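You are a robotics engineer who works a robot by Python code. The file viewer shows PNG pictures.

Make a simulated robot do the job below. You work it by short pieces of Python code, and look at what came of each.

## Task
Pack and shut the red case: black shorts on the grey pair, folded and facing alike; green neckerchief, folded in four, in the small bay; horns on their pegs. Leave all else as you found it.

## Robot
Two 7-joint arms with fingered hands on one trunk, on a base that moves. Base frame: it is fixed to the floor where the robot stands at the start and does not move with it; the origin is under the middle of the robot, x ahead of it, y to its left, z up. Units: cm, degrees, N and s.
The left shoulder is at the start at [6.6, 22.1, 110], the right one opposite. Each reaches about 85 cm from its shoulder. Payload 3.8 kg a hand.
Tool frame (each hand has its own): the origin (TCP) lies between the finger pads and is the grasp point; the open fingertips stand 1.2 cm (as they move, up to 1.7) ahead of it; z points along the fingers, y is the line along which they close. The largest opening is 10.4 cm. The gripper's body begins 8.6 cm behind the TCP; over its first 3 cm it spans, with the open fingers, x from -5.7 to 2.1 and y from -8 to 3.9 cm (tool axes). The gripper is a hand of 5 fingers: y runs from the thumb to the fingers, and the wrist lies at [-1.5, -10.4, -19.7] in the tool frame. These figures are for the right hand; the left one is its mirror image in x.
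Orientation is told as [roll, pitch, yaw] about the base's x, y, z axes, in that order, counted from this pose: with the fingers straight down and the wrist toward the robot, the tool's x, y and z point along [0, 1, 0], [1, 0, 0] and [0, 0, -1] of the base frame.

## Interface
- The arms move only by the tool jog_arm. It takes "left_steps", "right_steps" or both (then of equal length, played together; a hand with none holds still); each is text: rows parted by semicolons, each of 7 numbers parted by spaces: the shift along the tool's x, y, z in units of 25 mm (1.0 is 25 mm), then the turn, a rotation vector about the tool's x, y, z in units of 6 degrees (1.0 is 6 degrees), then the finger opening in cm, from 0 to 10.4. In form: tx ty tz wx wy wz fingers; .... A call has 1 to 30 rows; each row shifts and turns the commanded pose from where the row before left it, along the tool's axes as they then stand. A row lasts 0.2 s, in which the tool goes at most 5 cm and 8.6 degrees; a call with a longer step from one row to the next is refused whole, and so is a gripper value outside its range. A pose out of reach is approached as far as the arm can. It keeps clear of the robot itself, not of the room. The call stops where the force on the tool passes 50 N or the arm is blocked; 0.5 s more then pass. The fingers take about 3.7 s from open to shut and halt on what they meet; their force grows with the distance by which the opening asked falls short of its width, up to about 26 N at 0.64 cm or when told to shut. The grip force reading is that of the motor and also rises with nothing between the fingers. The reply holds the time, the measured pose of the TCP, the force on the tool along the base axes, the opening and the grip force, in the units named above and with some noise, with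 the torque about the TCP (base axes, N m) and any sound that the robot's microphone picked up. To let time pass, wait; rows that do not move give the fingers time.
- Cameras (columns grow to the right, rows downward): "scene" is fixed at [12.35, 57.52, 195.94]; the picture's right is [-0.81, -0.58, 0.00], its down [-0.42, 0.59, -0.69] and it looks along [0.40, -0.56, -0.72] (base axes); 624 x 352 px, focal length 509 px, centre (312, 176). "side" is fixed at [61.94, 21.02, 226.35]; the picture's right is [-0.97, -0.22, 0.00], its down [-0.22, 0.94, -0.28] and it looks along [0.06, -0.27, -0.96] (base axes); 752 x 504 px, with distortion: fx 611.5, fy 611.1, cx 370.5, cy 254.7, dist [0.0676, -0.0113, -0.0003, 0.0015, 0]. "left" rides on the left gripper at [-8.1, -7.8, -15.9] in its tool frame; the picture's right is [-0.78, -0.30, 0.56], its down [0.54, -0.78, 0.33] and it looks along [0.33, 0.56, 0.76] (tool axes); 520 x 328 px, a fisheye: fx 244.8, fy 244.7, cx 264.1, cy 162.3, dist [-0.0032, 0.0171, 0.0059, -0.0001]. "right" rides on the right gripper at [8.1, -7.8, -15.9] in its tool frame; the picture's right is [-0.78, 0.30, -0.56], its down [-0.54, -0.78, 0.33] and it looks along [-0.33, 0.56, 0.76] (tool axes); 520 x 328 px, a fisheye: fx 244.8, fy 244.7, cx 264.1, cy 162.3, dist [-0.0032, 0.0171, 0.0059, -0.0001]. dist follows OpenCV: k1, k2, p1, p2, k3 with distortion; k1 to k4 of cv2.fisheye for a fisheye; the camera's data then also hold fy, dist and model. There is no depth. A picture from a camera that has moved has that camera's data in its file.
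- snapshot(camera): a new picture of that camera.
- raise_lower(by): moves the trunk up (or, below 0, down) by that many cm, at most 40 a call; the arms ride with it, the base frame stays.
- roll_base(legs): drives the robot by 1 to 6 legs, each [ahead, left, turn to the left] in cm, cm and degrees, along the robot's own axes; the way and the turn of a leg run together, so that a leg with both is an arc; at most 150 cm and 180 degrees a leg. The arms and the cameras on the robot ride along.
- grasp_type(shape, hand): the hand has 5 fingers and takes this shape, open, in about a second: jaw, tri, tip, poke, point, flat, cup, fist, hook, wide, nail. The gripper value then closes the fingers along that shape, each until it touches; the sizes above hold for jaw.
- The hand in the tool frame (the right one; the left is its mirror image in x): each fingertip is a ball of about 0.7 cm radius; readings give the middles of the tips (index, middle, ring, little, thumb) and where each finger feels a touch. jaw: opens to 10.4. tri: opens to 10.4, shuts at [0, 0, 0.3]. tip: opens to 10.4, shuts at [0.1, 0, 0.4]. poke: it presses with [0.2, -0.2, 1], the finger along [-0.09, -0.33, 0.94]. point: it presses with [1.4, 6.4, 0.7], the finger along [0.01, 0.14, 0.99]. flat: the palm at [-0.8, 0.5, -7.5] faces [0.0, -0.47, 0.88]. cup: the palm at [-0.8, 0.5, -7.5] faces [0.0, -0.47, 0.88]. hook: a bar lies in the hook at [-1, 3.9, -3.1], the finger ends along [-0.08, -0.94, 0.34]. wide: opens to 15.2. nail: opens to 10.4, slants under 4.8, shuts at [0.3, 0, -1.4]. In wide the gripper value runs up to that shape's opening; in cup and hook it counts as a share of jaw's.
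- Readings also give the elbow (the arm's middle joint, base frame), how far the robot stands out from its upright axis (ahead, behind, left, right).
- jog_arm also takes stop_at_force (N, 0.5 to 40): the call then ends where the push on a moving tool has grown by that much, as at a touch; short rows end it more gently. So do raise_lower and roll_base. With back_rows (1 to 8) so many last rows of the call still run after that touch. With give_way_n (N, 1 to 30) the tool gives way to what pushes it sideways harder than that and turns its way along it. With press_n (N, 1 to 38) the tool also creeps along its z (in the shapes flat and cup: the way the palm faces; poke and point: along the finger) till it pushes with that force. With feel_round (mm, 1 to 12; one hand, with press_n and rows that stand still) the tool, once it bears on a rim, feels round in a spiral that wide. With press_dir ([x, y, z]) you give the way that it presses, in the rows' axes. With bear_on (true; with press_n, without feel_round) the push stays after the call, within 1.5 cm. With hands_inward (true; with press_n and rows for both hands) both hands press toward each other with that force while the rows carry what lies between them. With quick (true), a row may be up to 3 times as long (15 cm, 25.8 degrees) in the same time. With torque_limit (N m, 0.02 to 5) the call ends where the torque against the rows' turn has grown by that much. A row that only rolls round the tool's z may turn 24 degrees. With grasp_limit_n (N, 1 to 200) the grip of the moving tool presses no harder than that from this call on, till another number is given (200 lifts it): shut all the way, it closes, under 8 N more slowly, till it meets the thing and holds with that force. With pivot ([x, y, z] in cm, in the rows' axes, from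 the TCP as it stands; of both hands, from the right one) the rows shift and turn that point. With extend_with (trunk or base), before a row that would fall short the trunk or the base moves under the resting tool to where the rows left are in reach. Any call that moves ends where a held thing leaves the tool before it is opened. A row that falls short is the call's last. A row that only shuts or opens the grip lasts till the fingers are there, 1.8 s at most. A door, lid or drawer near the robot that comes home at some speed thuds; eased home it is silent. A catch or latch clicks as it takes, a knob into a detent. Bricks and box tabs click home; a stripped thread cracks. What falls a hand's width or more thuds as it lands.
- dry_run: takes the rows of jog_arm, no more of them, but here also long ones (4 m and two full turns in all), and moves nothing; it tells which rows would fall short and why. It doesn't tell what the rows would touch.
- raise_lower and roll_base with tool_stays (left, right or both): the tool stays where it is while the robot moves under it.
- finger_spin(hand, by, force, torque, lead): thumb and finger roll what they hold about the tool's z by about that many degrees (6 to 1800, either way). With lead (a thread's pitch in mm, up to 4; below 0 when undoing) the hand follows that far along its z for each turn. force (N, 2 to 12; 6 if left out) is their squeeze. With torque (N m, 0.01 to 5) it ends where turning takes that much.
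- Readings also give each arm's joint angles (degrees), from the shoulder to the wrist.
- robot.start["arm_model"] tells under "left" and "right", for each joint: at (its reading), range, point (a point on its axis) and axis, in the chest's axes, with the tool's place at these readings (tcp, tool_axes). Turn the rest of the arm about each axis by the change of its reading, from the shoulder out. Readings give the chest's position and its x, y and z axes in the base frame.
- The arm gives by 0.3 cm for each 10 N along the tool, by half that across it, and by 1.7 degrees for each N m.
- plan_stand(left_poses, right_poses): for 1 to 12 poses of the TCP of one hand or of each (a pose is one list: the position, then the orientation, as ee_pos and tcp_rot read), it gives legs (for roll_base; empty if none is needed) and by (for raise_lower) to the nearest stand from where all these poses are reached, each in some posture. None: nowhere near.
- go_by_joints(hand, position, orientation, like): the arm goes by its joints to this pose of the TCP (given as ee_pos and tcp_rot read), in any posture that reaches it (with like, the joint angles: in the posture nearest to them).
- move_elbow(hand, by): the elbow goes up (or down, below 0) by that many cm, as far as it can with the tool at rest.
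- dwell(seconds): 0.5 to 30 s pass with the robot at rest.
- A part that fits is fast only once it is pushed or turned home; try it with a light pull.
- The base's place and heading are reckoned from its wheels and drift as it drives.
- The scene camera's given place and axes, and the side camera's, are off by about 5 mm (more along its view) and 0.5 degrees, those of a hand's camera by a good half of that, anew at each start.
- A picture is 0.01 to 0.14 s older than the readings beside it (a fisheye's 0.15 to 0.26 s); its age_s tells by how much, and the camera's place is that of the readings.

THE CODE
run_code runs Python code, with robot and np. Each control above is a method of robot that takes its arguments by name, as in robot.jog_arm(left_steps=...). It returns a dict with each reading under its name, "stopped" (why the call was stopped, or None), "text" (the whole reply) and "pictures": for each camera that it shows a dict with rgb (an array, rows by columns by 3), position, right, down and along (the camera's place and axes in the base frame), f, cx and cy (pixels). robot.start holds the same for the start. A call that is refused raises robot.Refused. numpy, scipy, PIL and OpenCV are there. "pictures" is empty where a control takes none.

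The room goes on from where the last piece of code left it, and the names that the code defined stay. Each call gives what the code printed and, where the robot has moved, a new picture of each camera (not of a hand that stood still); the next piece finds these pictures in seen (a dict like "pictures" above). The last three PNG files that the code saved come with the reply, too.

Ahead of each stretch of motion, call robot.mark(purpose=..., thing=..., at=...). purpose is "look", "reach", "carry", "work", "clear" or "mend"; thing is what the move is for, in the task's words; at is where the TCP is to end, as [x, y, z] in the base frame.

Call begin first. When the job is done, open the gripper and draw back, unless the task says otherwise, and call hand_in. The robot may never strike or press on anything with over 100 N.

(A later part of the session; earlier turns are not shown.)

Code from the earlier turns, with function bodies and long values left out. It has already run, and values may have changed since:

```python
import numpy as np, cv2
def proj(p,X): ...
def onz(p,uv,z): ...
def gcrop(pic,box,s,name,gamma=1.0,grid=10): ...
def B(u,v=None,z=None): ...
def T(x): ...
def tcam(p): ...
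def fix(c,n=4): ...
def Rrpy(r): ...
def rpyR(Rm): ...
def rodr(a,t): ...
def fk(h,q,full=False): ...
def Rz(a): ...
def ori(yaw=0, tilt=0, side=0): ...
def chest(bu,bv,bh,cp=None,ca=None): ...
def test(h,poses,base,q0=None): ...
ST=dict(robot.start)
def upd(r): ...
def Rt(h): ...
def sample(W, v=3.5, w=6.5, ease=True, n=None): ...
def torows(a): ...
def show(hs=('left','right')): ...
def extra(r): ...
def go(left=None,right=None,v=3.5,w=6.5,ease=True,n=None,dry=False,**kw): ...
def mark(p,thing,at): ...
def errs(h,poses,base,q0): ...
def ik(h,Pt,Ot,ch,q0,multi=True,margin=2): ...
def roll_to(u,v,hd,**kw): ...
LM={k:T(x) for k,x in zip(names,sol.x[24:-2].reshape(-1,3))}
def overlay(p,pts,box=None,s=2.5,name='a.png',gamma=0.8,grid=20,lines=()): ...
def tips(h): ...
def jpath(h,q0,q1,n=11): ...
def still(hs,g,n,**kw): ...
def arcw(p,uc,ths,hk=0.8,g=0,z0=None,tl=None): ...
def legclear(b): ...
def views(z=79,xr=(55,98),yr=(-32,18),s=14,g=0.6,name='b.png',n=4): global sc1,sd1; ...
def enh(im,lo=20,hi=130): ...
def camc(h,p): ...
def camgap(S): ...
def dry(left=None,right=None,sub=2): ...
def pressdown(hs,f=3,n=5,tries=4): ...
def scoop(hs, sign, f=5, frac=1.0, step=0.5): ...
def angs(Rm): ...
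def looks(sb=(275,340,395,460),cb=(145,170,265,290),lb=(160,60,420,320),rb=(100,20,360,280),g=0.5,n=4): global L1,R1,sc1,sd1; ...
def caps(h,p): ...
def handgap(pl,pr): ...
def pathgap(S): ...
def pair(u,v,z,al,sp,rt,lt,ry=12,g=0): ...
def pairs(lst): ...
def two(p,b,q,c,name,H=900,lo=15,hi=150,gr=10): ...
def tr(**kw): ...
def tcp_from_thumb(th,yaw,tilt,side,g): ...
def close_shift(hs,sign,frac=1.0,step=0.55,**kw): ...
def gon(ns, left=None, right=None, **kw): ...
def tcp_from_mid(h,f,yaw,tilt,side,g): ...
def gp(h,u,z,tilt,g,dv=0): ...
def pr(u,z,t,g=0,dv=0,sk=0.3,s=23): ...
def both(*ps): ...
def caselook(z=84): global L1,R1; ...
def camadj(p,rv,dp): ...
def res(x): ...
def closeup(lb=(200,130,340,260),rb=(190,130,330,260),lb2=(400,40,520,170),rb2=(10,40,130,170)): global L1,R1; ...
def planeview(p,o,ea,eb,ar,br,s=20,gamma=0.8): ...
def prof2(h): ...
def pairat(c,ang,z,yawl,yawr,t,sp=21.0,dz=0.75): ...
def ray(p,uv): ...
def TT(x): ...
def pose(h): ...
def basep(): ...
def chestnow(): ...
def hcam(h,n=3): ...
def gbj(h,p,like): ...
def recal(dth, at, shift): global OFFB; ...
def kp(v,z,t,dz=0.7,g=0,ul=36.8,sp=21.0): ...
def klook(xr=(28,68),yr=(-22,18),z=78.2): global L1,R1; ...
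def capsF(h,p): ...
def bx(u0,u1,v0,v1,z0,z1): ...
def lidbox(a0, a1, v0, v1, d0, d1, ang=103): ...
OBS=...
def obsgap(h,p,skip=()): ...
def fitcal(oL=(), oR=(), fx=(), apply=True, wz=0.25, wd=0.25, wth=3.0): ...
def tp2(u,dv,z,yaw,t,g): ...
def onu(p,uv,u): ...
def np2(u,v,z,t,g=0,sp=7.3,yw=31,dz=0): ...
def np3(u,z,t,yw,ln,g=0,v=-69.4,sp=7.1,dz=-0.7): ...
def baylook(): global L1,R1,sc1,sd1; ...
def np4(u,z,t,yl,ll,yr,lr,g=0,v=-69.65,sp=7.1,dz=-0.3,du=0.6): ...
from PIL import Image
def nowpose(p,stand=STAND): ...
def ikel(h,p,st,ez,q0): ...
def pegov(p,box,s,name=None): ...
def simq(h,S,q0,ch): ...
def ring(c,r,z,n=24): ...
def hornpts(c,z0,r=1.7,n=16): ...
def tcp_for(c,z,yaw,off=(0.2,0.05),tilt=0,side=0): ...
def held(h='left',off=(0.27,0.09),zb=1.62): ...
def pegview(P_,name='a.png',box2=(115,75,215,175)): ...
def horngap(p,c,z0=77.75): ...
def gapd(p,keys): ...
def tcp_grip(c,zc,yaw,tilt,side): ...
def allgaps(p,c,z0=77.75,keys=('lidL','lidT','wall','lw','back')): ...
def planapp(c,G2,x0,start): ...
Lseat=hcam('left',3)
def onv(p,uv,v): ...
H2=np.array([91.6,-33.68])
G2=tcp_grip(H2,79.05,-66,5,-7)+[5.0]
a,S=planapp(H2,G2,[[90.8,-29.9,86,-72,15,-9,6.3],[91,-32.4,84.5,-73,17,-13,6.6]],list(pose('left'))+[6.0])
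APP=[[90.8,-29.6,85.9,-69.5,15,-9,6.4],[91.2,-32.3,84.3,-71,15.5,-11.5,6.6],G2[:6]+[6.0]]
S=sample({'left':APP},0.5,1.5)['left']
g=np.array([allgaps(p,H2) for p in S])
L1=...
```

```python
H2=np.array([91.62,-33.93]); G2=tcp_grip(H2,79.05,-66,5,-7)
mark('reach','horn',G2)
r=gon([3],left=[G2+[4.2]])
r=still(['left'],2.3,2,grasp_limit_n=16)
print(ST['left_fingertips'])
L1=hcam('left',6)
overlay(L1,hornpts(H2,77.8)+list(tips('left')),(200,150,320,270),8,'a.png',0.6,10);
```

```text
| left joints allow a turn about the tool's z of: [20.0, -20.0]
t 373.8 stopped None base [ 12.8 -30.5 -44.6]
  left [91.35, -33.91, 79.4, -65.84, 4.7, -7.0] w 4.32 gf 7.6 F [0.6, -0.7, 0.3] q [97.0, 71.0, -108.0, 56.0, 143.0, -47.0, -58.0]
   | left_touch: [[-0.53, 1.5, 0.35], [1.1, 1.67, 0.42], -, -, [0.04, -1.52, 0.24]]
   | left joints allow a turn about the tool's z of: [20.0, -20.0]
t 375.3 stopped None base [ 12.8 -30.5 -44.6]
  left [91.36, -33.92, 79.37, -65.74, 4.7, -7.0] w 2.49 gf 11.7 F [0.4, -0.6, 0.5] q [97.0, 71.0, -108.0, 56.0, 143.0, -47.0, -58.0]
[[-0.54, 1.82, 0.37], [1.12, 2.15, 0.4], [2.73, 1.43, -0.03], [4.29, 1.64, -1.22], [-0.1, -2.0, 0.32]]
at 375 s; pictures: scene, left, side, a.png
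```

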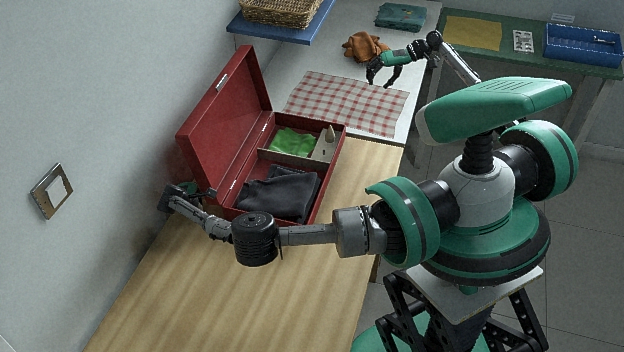

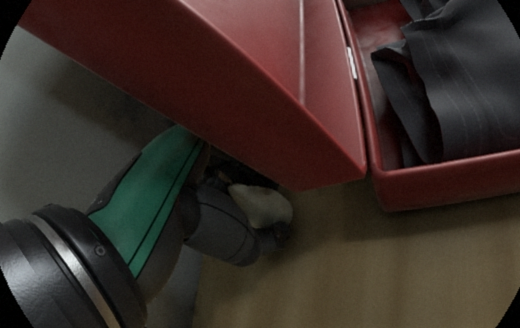

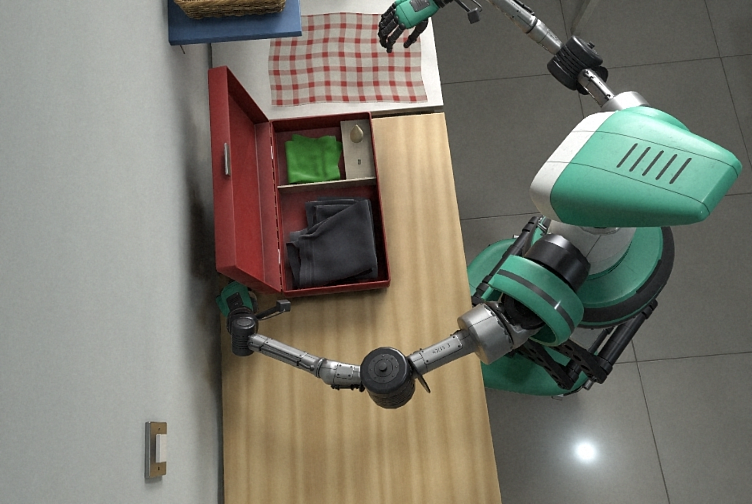

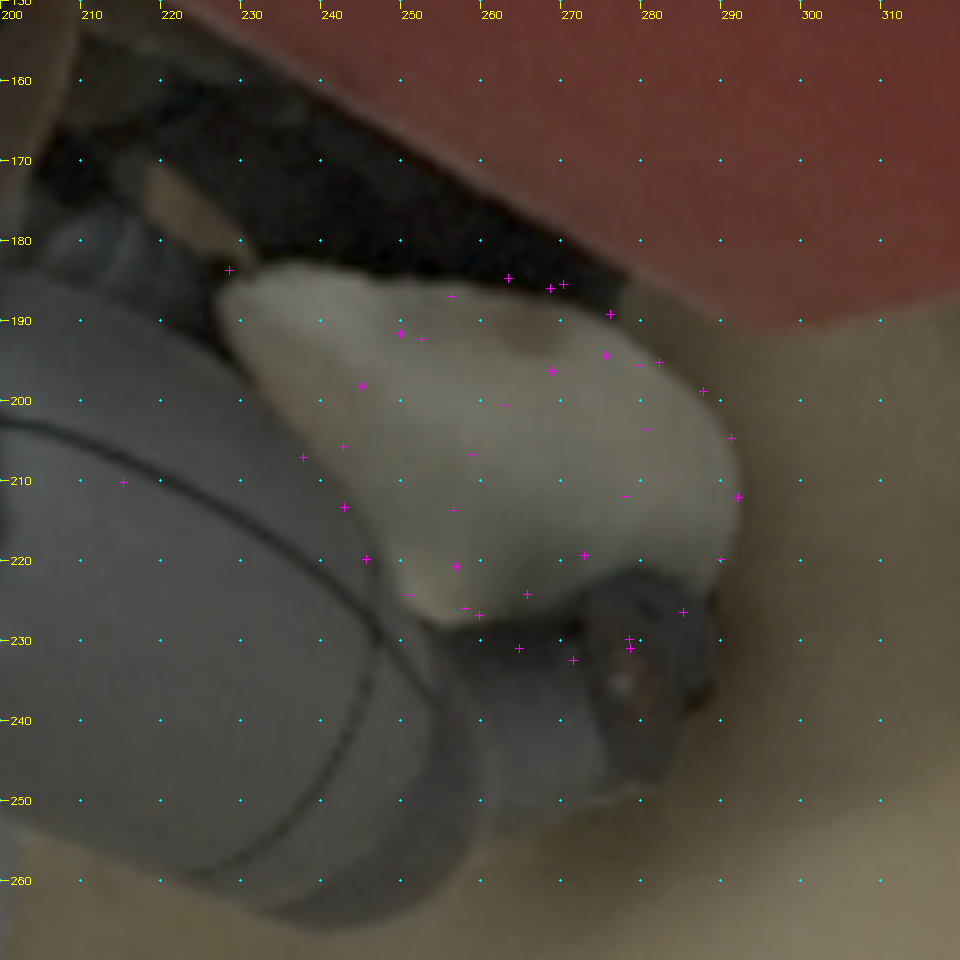

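```python
pg=pose('left'); Rg=Rt('left')
HB2=Rg.T@(np.array([91.6,-33.92,77.8])-pg[:3]); HA2=Rg.T@np.array([0,0,1.]); print(HB2,HA2)
PL=np.array([61.25,-66.15]); OR2=(-63,4.0,-7)
def tcp2(c,zb,o_=None):
    o_=o_ or OR2; return list(np.array([c[0],c[1],zb])-ori(*o_)@HB2)+list(o_)
Hv=tcp2(PL,85.9); g=2.3
WL=[[91.3,-33.0,80.4,-66,4.7,-7,g],[90.3,-28.0,82.0,-66,4.5,-7,g],[85,-25.5,86.5,-65,4.3,-7,g],[76.5,-29,90.3,-64,4,-7,g],[68,-47,91,-63,4,-7,g],[62,-62.5,89.6,-63,4,-7,g],Hv+[g]]
S=sample({'left':WL},2.6)['left']
gg=np.array([allgaps(np.r_[p[:6],2.8],H2)[:5] for p in S]); print(len(S),gg.min(0).round(1)); print(gg[:12,:3].round(1).T)
print(min(horngap(np.r_[p[:6],2.8],np.array([61.4,-73.7]),80.65) for p in S), horngap(tcp2(PL,80.65)+[3.6],np.array([61.4,-73.7]),80.65), gapd(tcp2(PL,80.65)+[3.6],('front','div')))
hb=np.array([p[:3]+ori(*p[3:6])@HB2 for p in S]); print(hb.round(1)[::2])
_=dry(left=WL,sub=4)
```

```text
[ 0.40898649 -0.03254136  1.53421462] [-0.12145954  0.08193851 -0.9892086 ]
28 [1.  1.  1.4 5.3 5.6]
[[ 1.   1.1  1.8  2.8  2.9  3.4  4.   3.8  4.   4.   3.9  4. ]
 [ 1.   1.1  1.8  2.8  2.9  3.4  4.4  5.2  5.7  6.1  6.9  7.7]
 [ 1.4  1.4  1.7  2.2  3.2  5.1  7.3  9.4 11.8 14.2 16.1 17.5]]
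(4.19, 'idx') (2.4, 'idx') {'front': (1.1, 'th'), 'div': (1.1, 'th')}
[[ 91.6 -33.9  77.8]
 [ 91.3 -31.1  79.5]
 [ 89.8 -27.1  81.3]
 [ 85.7 -25.5  84.7]
 [ 81.1 -26.5  87.2]
 [ 76.9 -28.8  88.7]
 [ 74.2 -32.2  89. ]
 [ 72.  -36.9  89.3]
 [ 70.  -42.2  89.4]
 [ 68.1 -47.3  89.4]
 [ 66.1 -52.   89.3]
 [ 64.2 -56.9  88.9]
 [ 62.5 -61.6  88.2]
 [ 61.4 -65.4  86.4]]
28 rows: every row is in reach
at 375 s; pictures: scene, side
```

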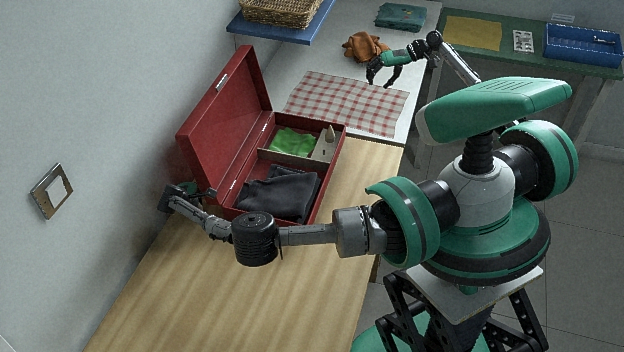

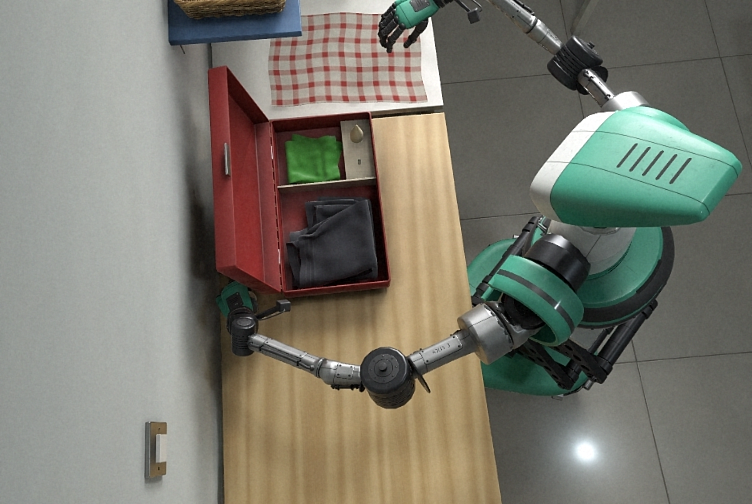

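```python
mark('carry','horn',Hv)
r=gon([2,4,3,4,6,6,4],left=WL)
L1=hcam('left',6); R1=hcam('right',6); print(ST['left_fingertips'])
def held2():
    return pose('left')[:3]+Rt('left')@HB2, Rt('left')@HA2
def horn2pts(n=16):
    hb,ax=held2(); return ring(hb,1.7,hb[2],n)+[x+ax*1.9 for x in ring(hb,1.7,hb[2],n)]+[hb+ax*6.4]
print(np.round(held2(),3))
pgs=[np.r_[PL,z] for z in (80.65,82.45)]
a_=overlay(L1,horn2pts()+pgs,(215,160,335,260),8,None,0.8,10)
b_=overlay(R1,horn2pts(8)+pgs,(110,30,190,120),8.9,None,0.8,10)
m=min(len(a_),len(b_)); Image.fromarray(np.hstack([a_[:m],b_[:m]])).save('a.png')
print([proj(L1,x).round(1) for x in pgs],[proj(R1,x).round(1) for x in pgs])
```

```text
| left_touch: [[-0.39, 1.46, 0.32], [1.07, 1.61, 0.33], -, -, [0.12, -1.57, 0.42]]
   | left joints allow a turn about the tool's z of: [130.0, -160.0]
t 381.8 stopped None base [ 12.8 -30.5 -44.6]
  left [61.0, -66.03, 87.5, -63.24, 4.3, -6.9] w 2.58 gf 12.0 F [0.4, -0.6, 0.1] q [100.0, 47.0, -94.0, 104.0, 62.0, -50.0, 52.0]
[[-0.54, 1.82, 0.37], [1.12, 2.15, 0.4], [2.73, 1.43, -0.03], [4.29, 1.64, -1.22], [0.0, -2.09, 0.3]]
[[ 6.1240e+01 -6.6004e+01  8.5930e+01]
 [ 2.0000e-03 -7.0000e-03  1.0000e+00]]
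[array([297.5, 226.2]), array([290.6, 221.9])] [array([132.1, 101. ]), array([135.8,  93.1])]
at 382 s; pictures: scene, left, side, a.png
```

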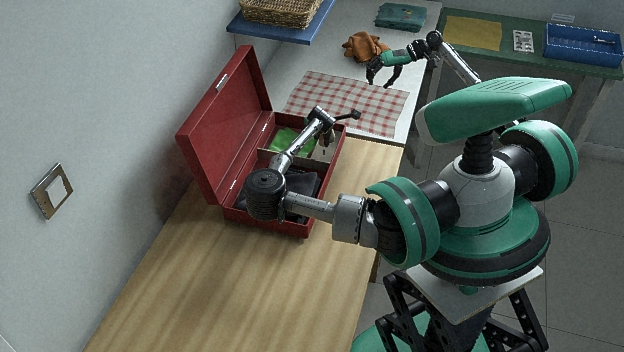

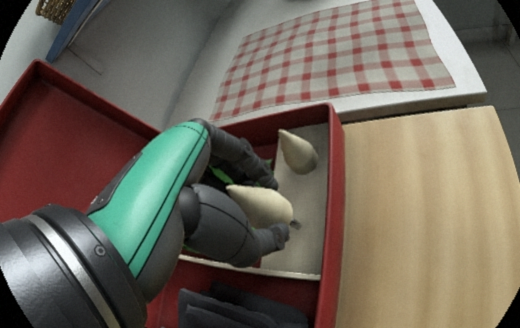

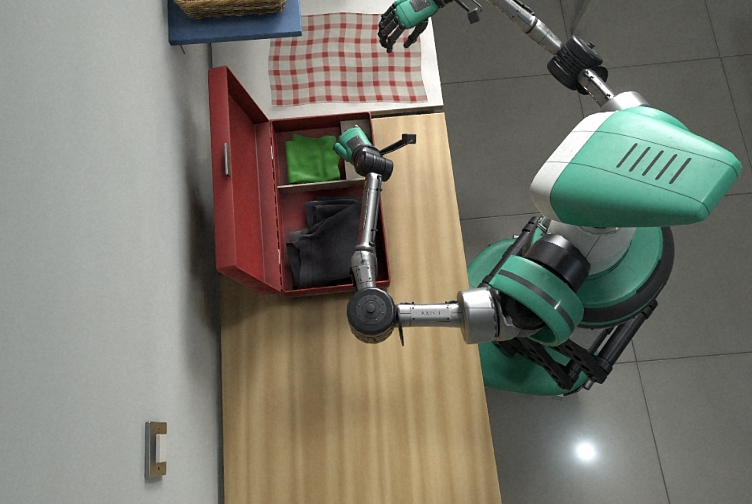

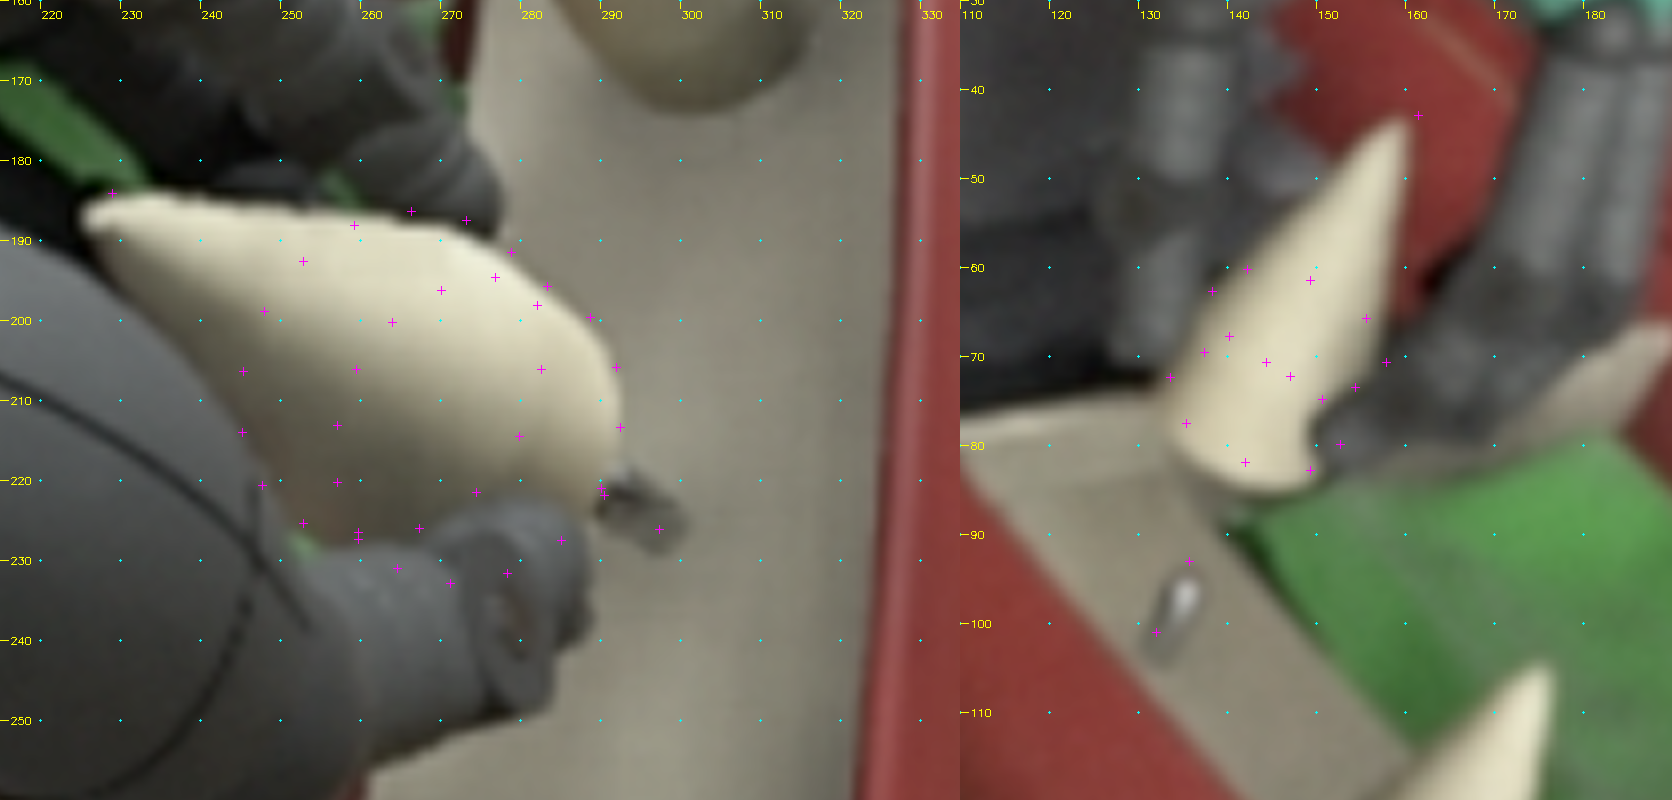

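```python
PL=np.array([61.25,-66.18]); OR2=(-63,3.0,-6.4)
A_=tcp2(PL,83.4); B_=tcp2(PL,80.4)
mark('carry','horn',B_)
r=gon([5,8],left=[A_+[2.3],B_+[2.3]],stop_at_force=5)
print(np.round(held2(),2))
L1=hcam('left',5); R1=hcam('right',5)
def pegview2():
    a_=overlay(L1,horn2pts(),(215,160,335,260),8,None,0.8,10)
    b_=overlay(R1,ring(PL,1.7,80.65,12)+ring([61.4,-73.7],1.7,80.65,12),(110,60,190,150),8.9,None,0.8,10)
    m=min(len(a_),len(b_)); Image.fromarray(np.hstack([a_[:m],b_[:m]])).save('a.png')
pegview2()
```

```text
| left_touch: [[-0.42, 1.55, 0.33], [0.94, 1.59, 0.41], -, -, [0.07, -1.59, 0.31]]
   | left joints allow a turn about the tool's z of: [120.0, -150.0]
t 384.7 stopped None base [ 12.8 -30.5 -44.6]
  left [60.92, -66.28, 82.22, -62.84, 2.9, -6.7] w 2.61 gf 12.7 F [0.8, -2.5, 4.1] q [94.0, 45.0, -96.0, 101.0, 56.0, -47.0, 54.0]
[[ 6.114e+01 -6.622e+01  8.065e+01]
 [ 1.000e-02 -3.000e-02  1.000e+00]]
at 385 s; pictures: scene, left, side, a.png
```

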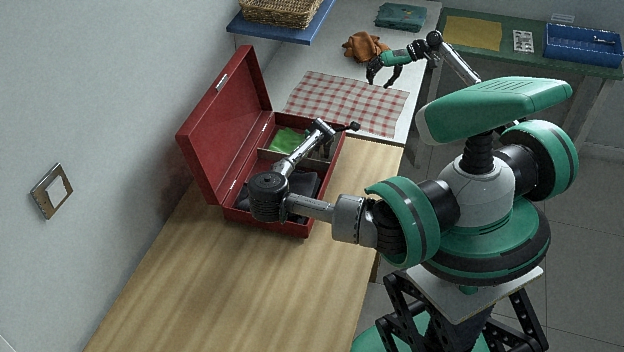

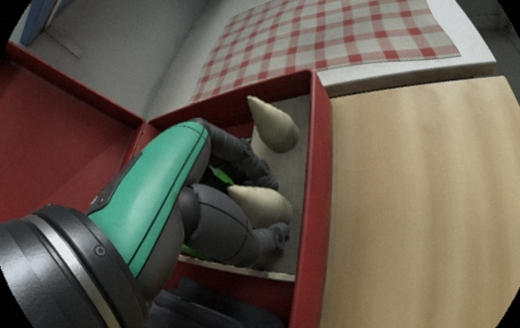

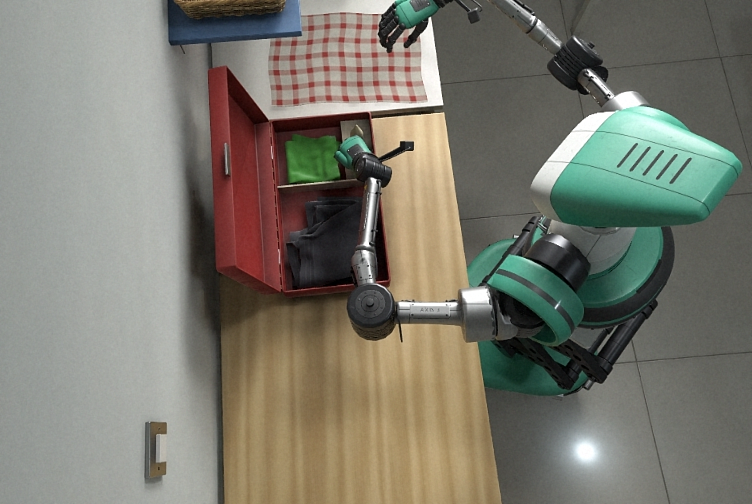

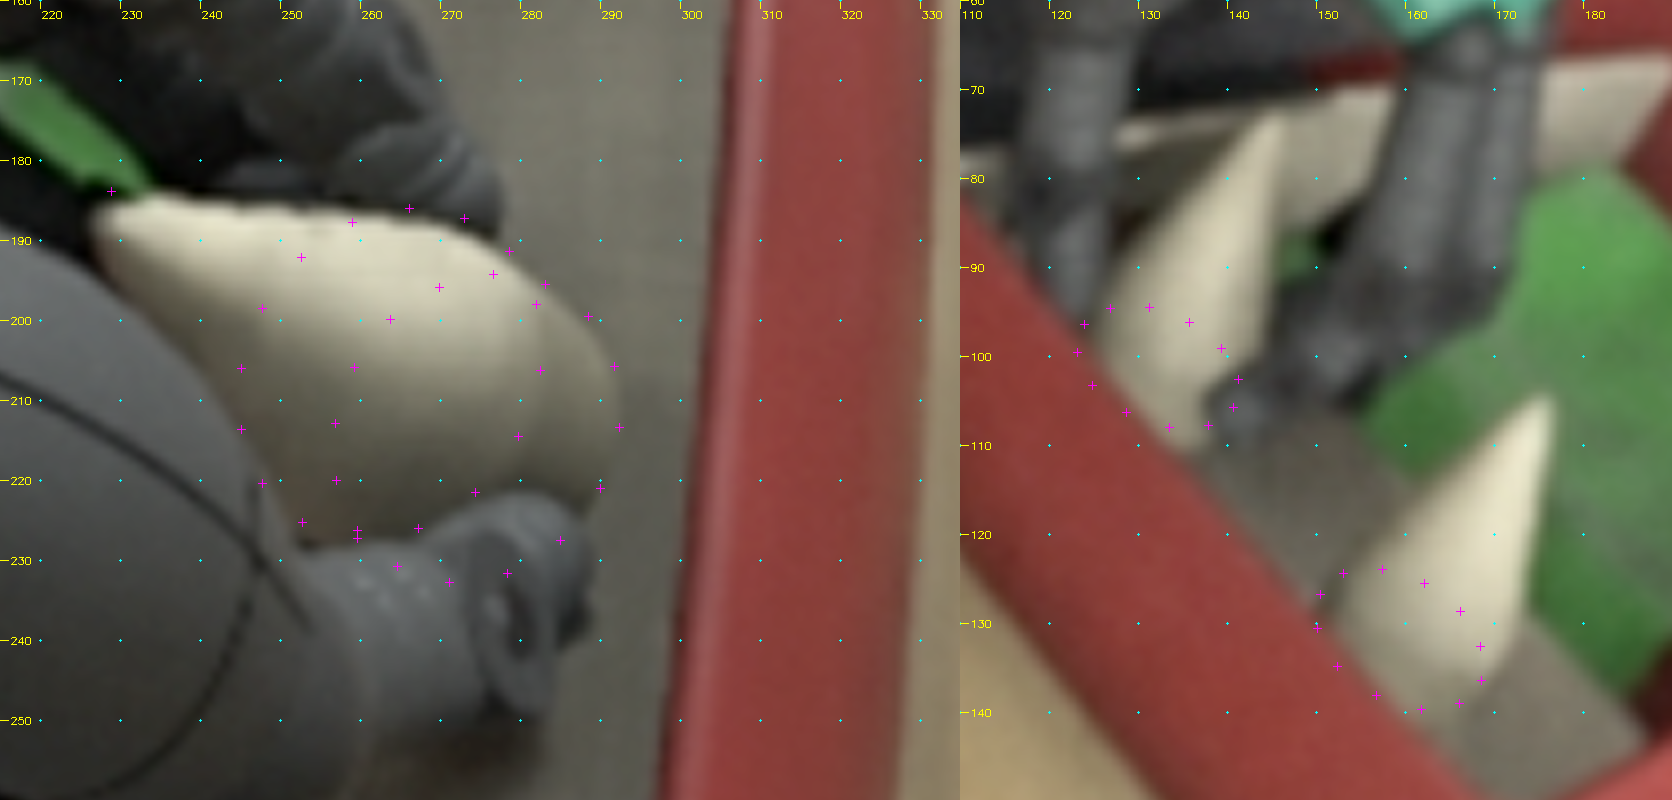

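```python
mark('work','horn',B_)
r=still(['left'],2.3,4,press_n=10)
print(np.round(held2()[0],2))
if held2()[0][2]>80.3:
    p0=pose('left'); up=[p0[0]+0.1,p0[1]+0.2,90.5,-63,3.0,-6.4]
    mark('clear','horn',up)
    r=still(['left'],3.7,1)
    p0=pose('left')
    r=gon([3,3],left=[[p0[0],p0[1],85.5,-63,3,-6.4,3.7],up+[3.7]])
    L1=hcam('left',6); R1=hcam('right',6); sd1=fix('side',6); sc1=fix('scene',6)
    a_=gcrop(L1,(200,90,380,300),4.5,None,0.8,0); b_=gcrop(R1,(30,0,260,180),5.25,None,0.8,0)
    m=min(len(a_),len(b_)); Image.fromarray(np.hstack([a_[:m],b_[:m]])).save('a.png')
```

```text
| left_touch: [[-0.41, 1.36, 0.28], [0.98, 1.55, 0.27], -, -, [-0.06, -1.62, 0.29]]
   | left joints allow a turn about the tool's z of: [120.0, -150.0]
t 385.9 stopped None base [ 12.8 -30.5 -44.6]
  left [60.89, -66.32, 82.13, -62.84, 3.1, -6.6] w 2.64 gf 14.2 F [0.9, -0.6, 9.5] q [94.0, 45.0, -96.0, 101.0, 56.0, -47.0, 54.0]
[ 61.12 -66.26  80.56]
   | left joints allow a turn about the tool's z of: [120.0, -150.0]
t 388.6 stopped None base [ 12.8 -30.5 -44.6]
  left [60.96, -66.38, 82.22, -62.84, 3.1, -6.6] w 3.66 gf 0.0 F [0.4, -0.7, 0.4] q [94.0, 45.0, -96.0, 101.0, 56.0, -47.0, 54.0]
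   | left joints allow a turn about the tool's z of: [130.0, -150.0]
t 390.2 stopped None base [ 12.8 -30.5 -44.6]
  left [60.87, -66.08, 89.94, -62.84, 2.7, -6.6] w 3.69 gf 0.1 F [0.4, -0.8, 0.2] q [102.0, 46.0, -92.0, 103.0, 66.0, -55.0, 49.0]
at 390 s; pictures: scene, left, side
```

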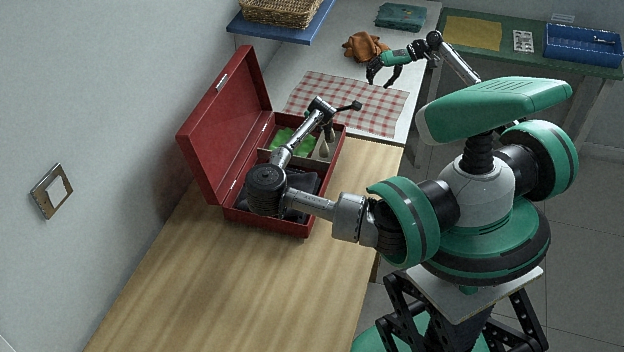

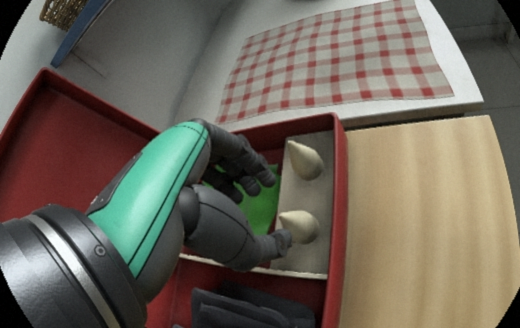

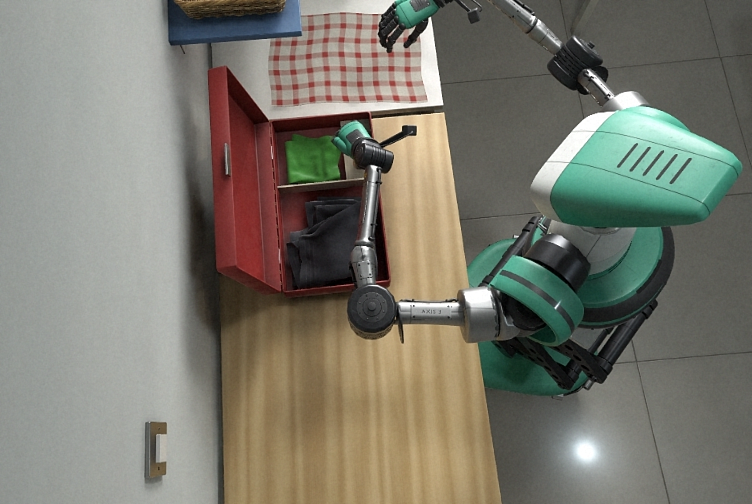

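```python
sd1=fix('side',12); sc1=fix('scene',12); L1=hcam('left',4); R1=hcam('right',6)
two(sd1,(205,135,250,185),sc1,(200,62,245,102),'t.png',H=800,lo=10,hi=255)
a_=gcrop(L1,(200,90,380,300),4.5,None,0.8,0); b_=gcrop(R1,(30,0,260,180),5.25,None,0.8,0)
m=min(len(a_),len(b_)); Image.fromarray(np.hstack([a_[:m],b_[:m]])).save('h.png')
print(sd1['position'],sc1['position'])
for k in ('handle l','handle r','lid tip left in','lid tip left out','lid tip right in'): print(k,proj(sd1,LM[k]).round(1),proj(sc1,LM[k]).round(1))
```

```text
[ 65.34613731   0.23600026 226.30278454] [ 29.70879875  50.60759861 195.89474632]
handle l [226.5 174. ] [215.5  88. ]
handle r [225.6 142.6] [225.8  73.6]
lid tip left in [234.6 265.7] [187.4 135. ]
lid tip left out [214.8 268.2] [174.3 135.9]
lid tip right in [227.9  66. ] [253.2  45.4]
at 390 s; pictures: t.png
```

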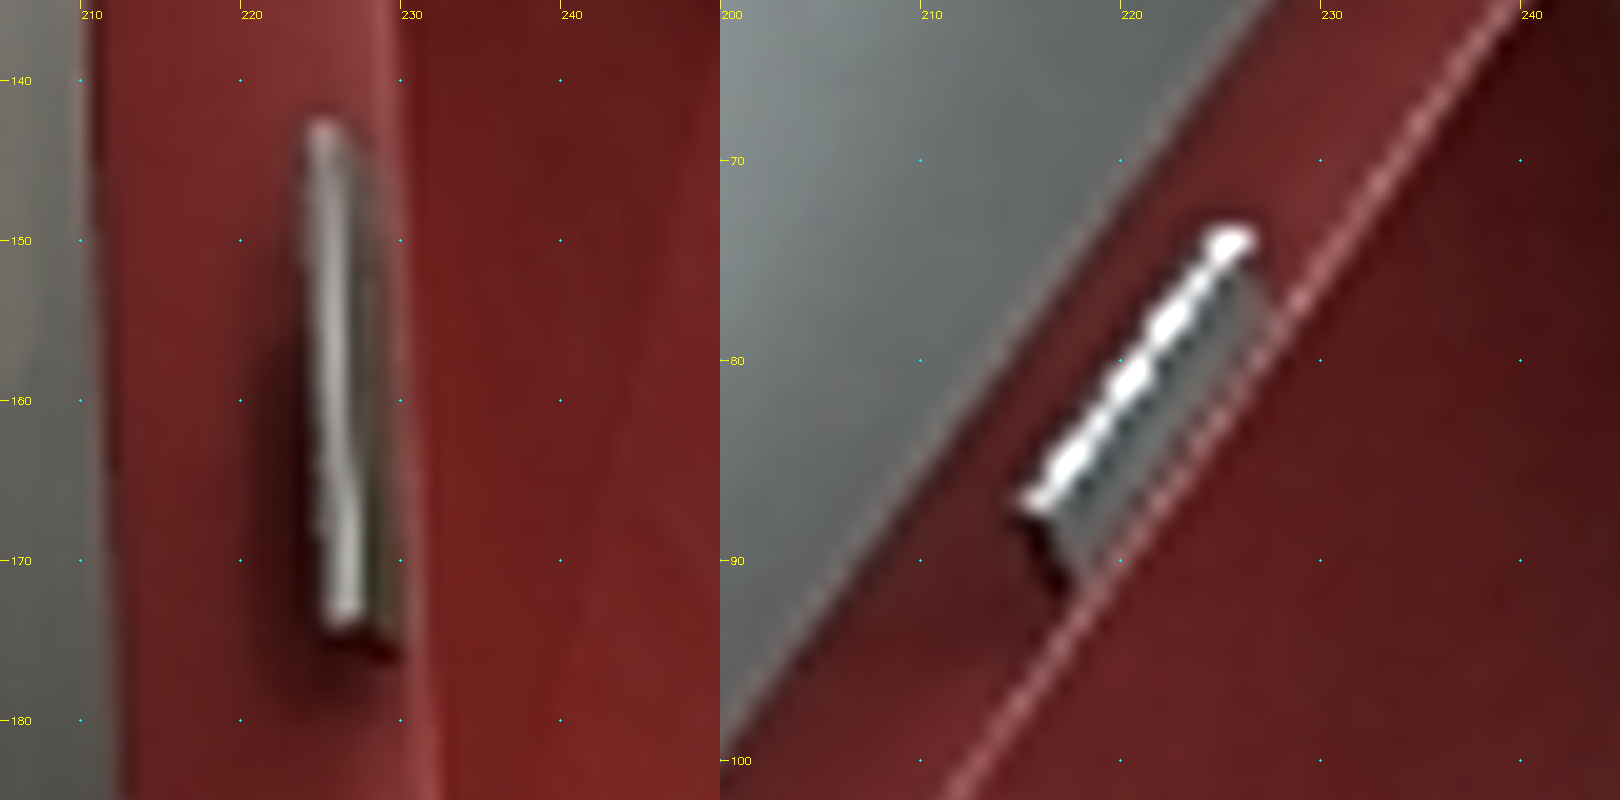

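```python
print('top l',tr(sd=(226.5,173.2),sc=(215.9,87)),'top r',tr(sd=(225.3,143.3),sc=(225.4,74.2)))
print('root l',tr(sd=(229.6,176.2),sc=(217.9,91.4)),'root r',tr(sd=(228.6,147),sc=(227.6,78.3)))
for c,uv in ((sd1,(230.3,160)),(sd1,(211.7,160))): print(onz(c,uv,109.5).round(2),onz(c,uv,108.5).round(2))
a_=gcrop(L1,(200,90,380,300),4,None,0.8,0); b_=gcrop(R1,(30,0,260,180),4.66,None,0.8,0)
m=min(len(a_),len(b_)); Image.fromarray(np.hstack([a_[:m],b_[:m]])).save('h.png')
two(sd1,(200,55,400,305),sc1,(165,35,360,245),'t.png',H=900,lo=5,hi=200,gr=0)
```

```text
top l (array([ 89.04, -52.55, 111.2 ]), [0.03, 0.03]) top r (array([ 89.14, -59.31, 110.96]), [0.0, 0.0])
root l (array([ 88.68, -52.51, 109.79]), [0.09, 0.09]) root r (array([ 88.65, -59.1 , 109.75]), [0.11, 0.11])
[ 88.55 -56.2  109.5 ] [ 88.74 -56.68 108.5 ]
[ 92.35 -56.52 109.5 ] [ 92.58 -57.01 108.5 ]
at 390 s; pictures: h.png, t.png
```

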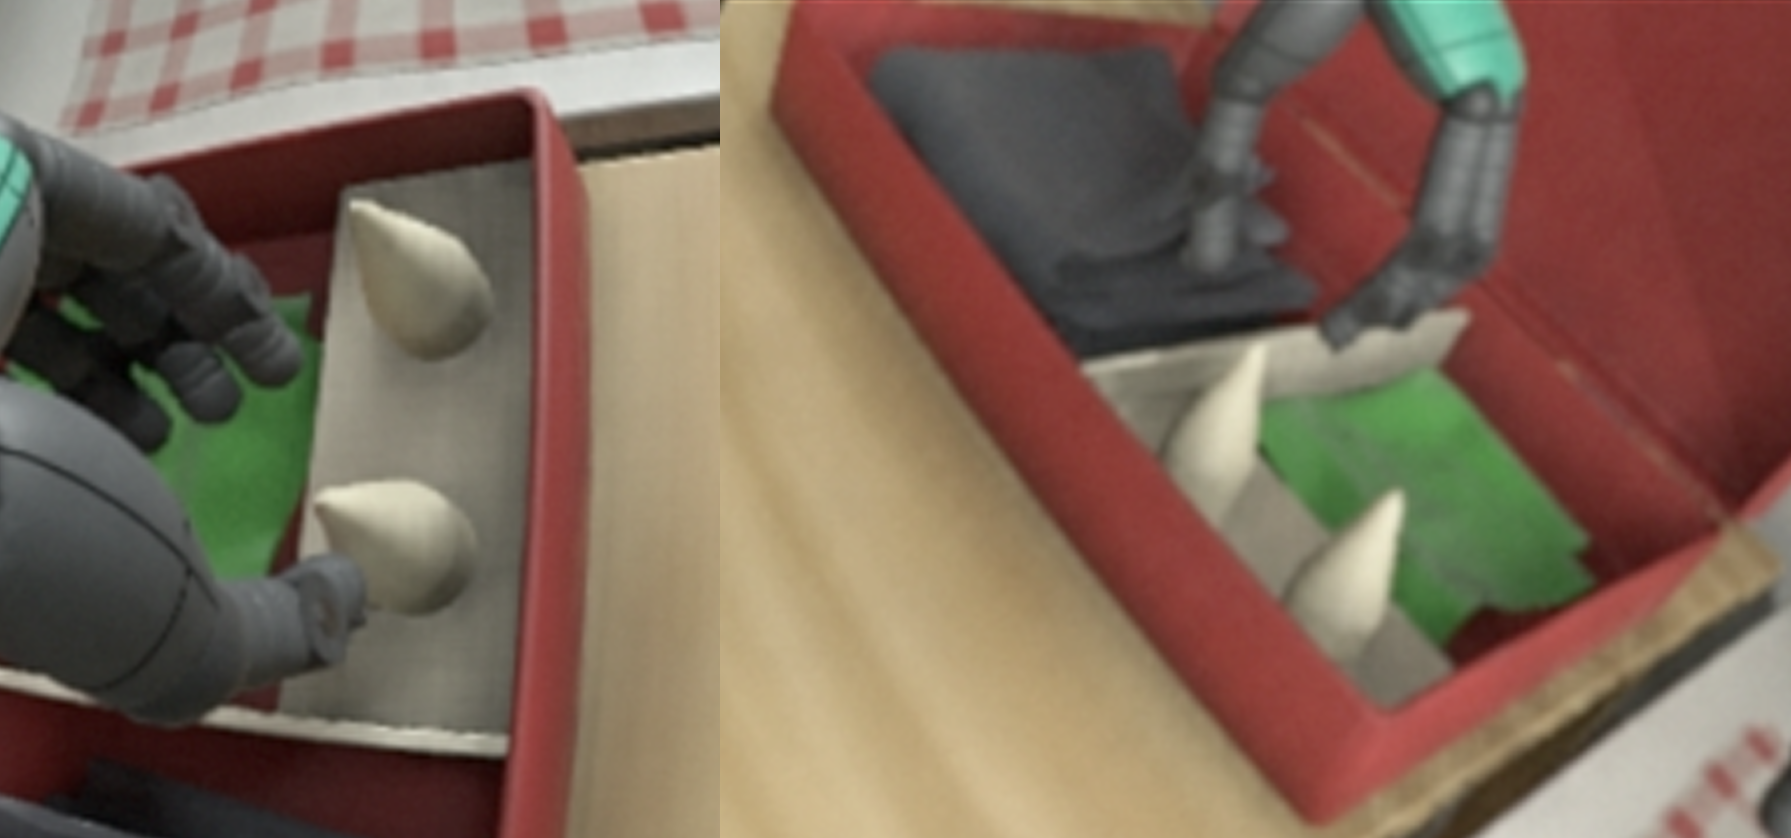

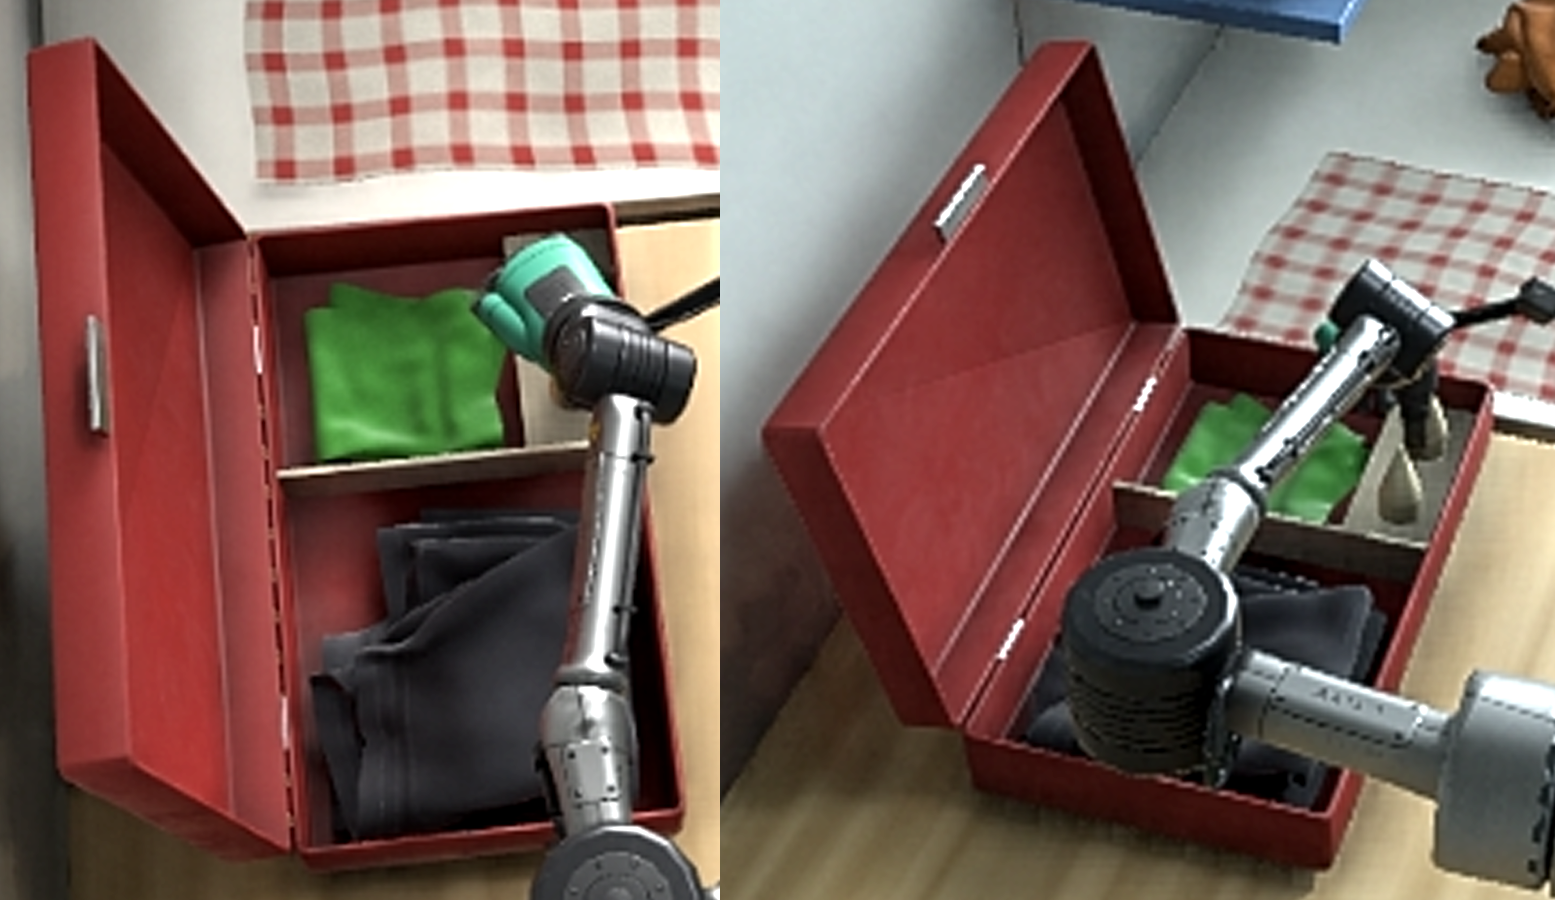

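```python
HG=np.array([82.9,84.05]); LL=26.0; LD=4.35; TH0=102.6; VT=-55.9
def lax(th):
    t=np.radians(th); return np.array([-np.cos(t),0,np.sin(t)]),np.array([np.sin(t),0,np.cos(t)])
def lpt(th,a,d,v=VT):
    ea,ed=lax(th); return np.array([HG[0],v,HG[1]])+ea*a+ed*d
def lco(th,X):
    ea,ed=lax(th); x=np.array(X)-[HG[0],0,HG[1]]; return np.array([x@ea,x@ed])
print('model: tab top',lpt(TH0,27.5,0.35).round(2),'front rim',lpt(TH0,LL,0).round(2),'front top',lpt(TH0,LL,LD).round(2),'back',lpt(TH0,0,LD).round(2))
def lbox(th,a0,a1,v0,v1,d0,d1):
    ea,ed=lax(th); return (lpt(th,(a0+a1)/2,(d0+d1)/2,(v0+v1)/2),np.array([ea,[0,1,0],ed]).T,np.abs([a1-a0,v1-v0,d1-d0])/2)
def lidgaps(p,th):
    bx={'top':lbox(th,0,LL,-78.5,-33.4,LD-0.5,LD),'fw':lbox(th,LL-0.7,LL,-78.5,-33.4,0,LD),'tab':lbox(th,LL,LL+1.55,-59.3,-52.5,0.1,0.6)}
    for k in ('front','table','wall'): bx[k]=OBS[k]
    o={}
    for k,(c,Rm,hs) in bx.items():
        o[k]=min((round(float(np.linalg.norm(np.maximum(np.abs((A-c)@Rm)-hs,0),axis=1).min()-r),1),n) for n,A,r in capsF('left',p))
    return o
def cage(th,t,yaw,g,aT=None,aF=None,dT=-0.75,dF=None):
    o=ori(yaw,t,0); thumb=np.array([0,-0.78-g/2,0.3]); idx=np.array([-0.57,0.7+g/2,0.4])
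    if aF is not None: P_=lpt(th,aF,dF)-o@idx
    else: P_=lpt(th,aT,dT)-o@thumb
    P_[1]=VT+0.3-(o@thumb)[1]
    return list(P_)+[yaw,t,0,g], lco(th,P_+o@thumb).round(1), lco(th,P_+o@idx).round(1)
YW=-20
KP=[(TH0,cage(TH0,8,YW,7.0,aF=LL-1.6,dF=LD+1.7)),(95,cage(95,8,YW,6.2,aF=LL-1.6,dF=LD+0.75)),(85,cage(85,9,YW,5.9,aF=LL-1.6,dF=LD+0.75)),(72,cage(72,11,YW,5.7,aF=LL-1.6,dF=LD+0.8)),(58,cage(58,17,YW,5.7,aT=LL+0.0)),(42,cage(42,27,YW,5.7,aT=LL+0.6)),(26,cage(26,39,YW,5.7,aT=LL+0.9)),(10,cage(10,51,YW,5.8,aT=LL+1.05)),(0,cage(0,59,YW,5.8,aT=LL+1.05))]
q=ST['left_joint angles']; ch=chest(*basep())
for th,(p,t_,f_) in KP:
    q,e,el,wr=ik('left',p[:3],ori(*p[3:6]),ch,q,multi=False)
    print(th,np.round(p,1),'thumb',t_,'idx',f_,lidgaps(p,th)); print('      ',q.round(0),round(e,2),el.round(0),wr.round(0))
```

```text
model: tab top [ 89.24 -55.9  110.81] front rim [ 88.57 -55.9  109.42] front top [ 92.82 -55.9  108.47] back [ 87.15 -55.9   83.1 ]
102.6 [ 90.4 -57.  106.4 -20.    8.    0.    7. ] thumb [21.7 -1.2] idx [24.4  6. ] {'top': (0.4, 'idx'), 'fw': (0.4, 'idx'), 'tab': (-0.2, 'palm'), 'front': (34.8, 'th'), 'table': (26.7, 'th'), 'wall': (3.3, 'lit')}
       [108.  38. -73.  56.  53. -76.  41.] 0.0 [ 62. -25. 114.] [ 79. -51. 124.]
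95 [ 86.7 -56.9 107.8 -20.    8.    0.    6.2] thumb [22.8 -1.8] idx [24.4  5.1] {'top': (-0.2, 'idx'), 'fw': (-0.2, 'idx'), 'tab': (0.6, 'palm'), 'front': (33.2, 'th'), 'table': (28.2, 'th'), 'wall': (7.1, 'lit')}
       [111.  42. -78.  67.  56. -80.  47.] 0.0 [ 62. -23. 115.] [ 75. -51. 126.]
85 [ 82.6 -56.8 108.6 -20.    9.    0.    5.9] thumb [23.9 -1.6] idx [24.4  5.1] {'top': (-0.1, 'idx'), 'fw': (-0.0, 'idx'), 'tab': (1.2, 'th'), 'front': (31.0, 'th'), 'table': (29.0, 'th'), 'wall': (11.4, 'lit')}
       [114.  45. -82.  78.  57. -83.  55.] 0.0 [ 62. -21. 115.] [ 71. -51. 126.]
72 [ 77.1 -56.8 108.6 -20.   11.    0.    5.7] thumb [25.2 -1.4] idx [24.4  5.1] {'top': (-0.0, 'idx'), 'fw': (0.2, 'idx'), 'tab': (0.6, 'th'), 'front': (27.5, 'th'), 'table': (28.8, 'th'), 'wall': (17.2, 'lit')}
       [118.  49. -86.  92.  57. -87.  65.] 0.0 [ 62. -19. 116.] [ 64. -51. 126.]
58 [ 71.7 -56.8 107.1 -20.   17.    0.    5.7] thumb [26.  -0.7] idx [24.4  5.6] {'top': (0.5, 'idx'), 'fw': (-0.2, 'th'), 'tab': (-0.2, 'th'), 'front': (23.2, 'th'), 'table': (26.9, 'th'), 'wall': (23.0, 'lit')}
       [119.  51. -89. 108.  52. -90.  77.] 0.0 [ 62. -18. 116.] [ 57. -50. 123.]
42 [ 65.5 -56.7 103.2 -20.   27.    0.    5.7] thumb [26.6 -0.8] idx [24.4  5.5] {'top': (0.4, 'idx'), 'fw': (0.0, 'th'), 'tab': (-0.3, 'th'), 'front': (16.9, 'th'), 'table': (22.5, 'th'), 'wall': (29.4, 'rng')}
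       [118.  50. -96. 124.  39. -97.  94.] 0.0 [ 62. -19. 116.] [ 49. -49. 116.]
26 [ 60.9 -56.5  97.7 -20.   39.    0.    5.7] thumb [26.9 -0.7] idx [24.3  5.5] {'top': (0.3, 'idx'), 'fw': (0.2, 'th'), 'tab': (-0.3, 'th'), 'front': (10.1, 'th'), 'table': (16.4, 'th'), 'wall': (34.5, 'rng')}
       [ 104.   44.  -99.  133.   14. -111.  103.] 0.0 [ 62. -22. 111.] [ 42. -48. 106.]
10 [ 58.1 -56.3  91.1 -20.   51.    0.    5.8] thumb [27.1 -0.7] idx [23.9  5.5] {'top': (0.3, 'idx'), 'fw': (0.4, 'th'), 'tab': (-0.3, 'th'), 'front': (3.0, 'th'), 'table': (9.2, 'th'), 'wall': (37.7, 'rng')}
       [  48.   36.  -71.  129.  -44. -105.   78.] 0.01 [ 55. -20.  90.] [ 38. -47.  95.]
0 [ 57.4 -56.2  86.6 -20.   59.    0.    5.8] thumb [27.  -0.7] idx [23.6  5.4] {'top': (0.3, 'idx'), 'fw': (0.4, 'th'), 'tab': (-0.3, 'th'), 'front': (0.2, 'th'), 'table': (4.5, 'th'), 'wall': (38.8, 'rng')}
       [ 30.  31. -64. 121. -66. -93.  81.] 0.01 [ 49. -17.  85.] [ 37. -47.  88.]
at 390 s; pictures: none, as the robot has not moved
```

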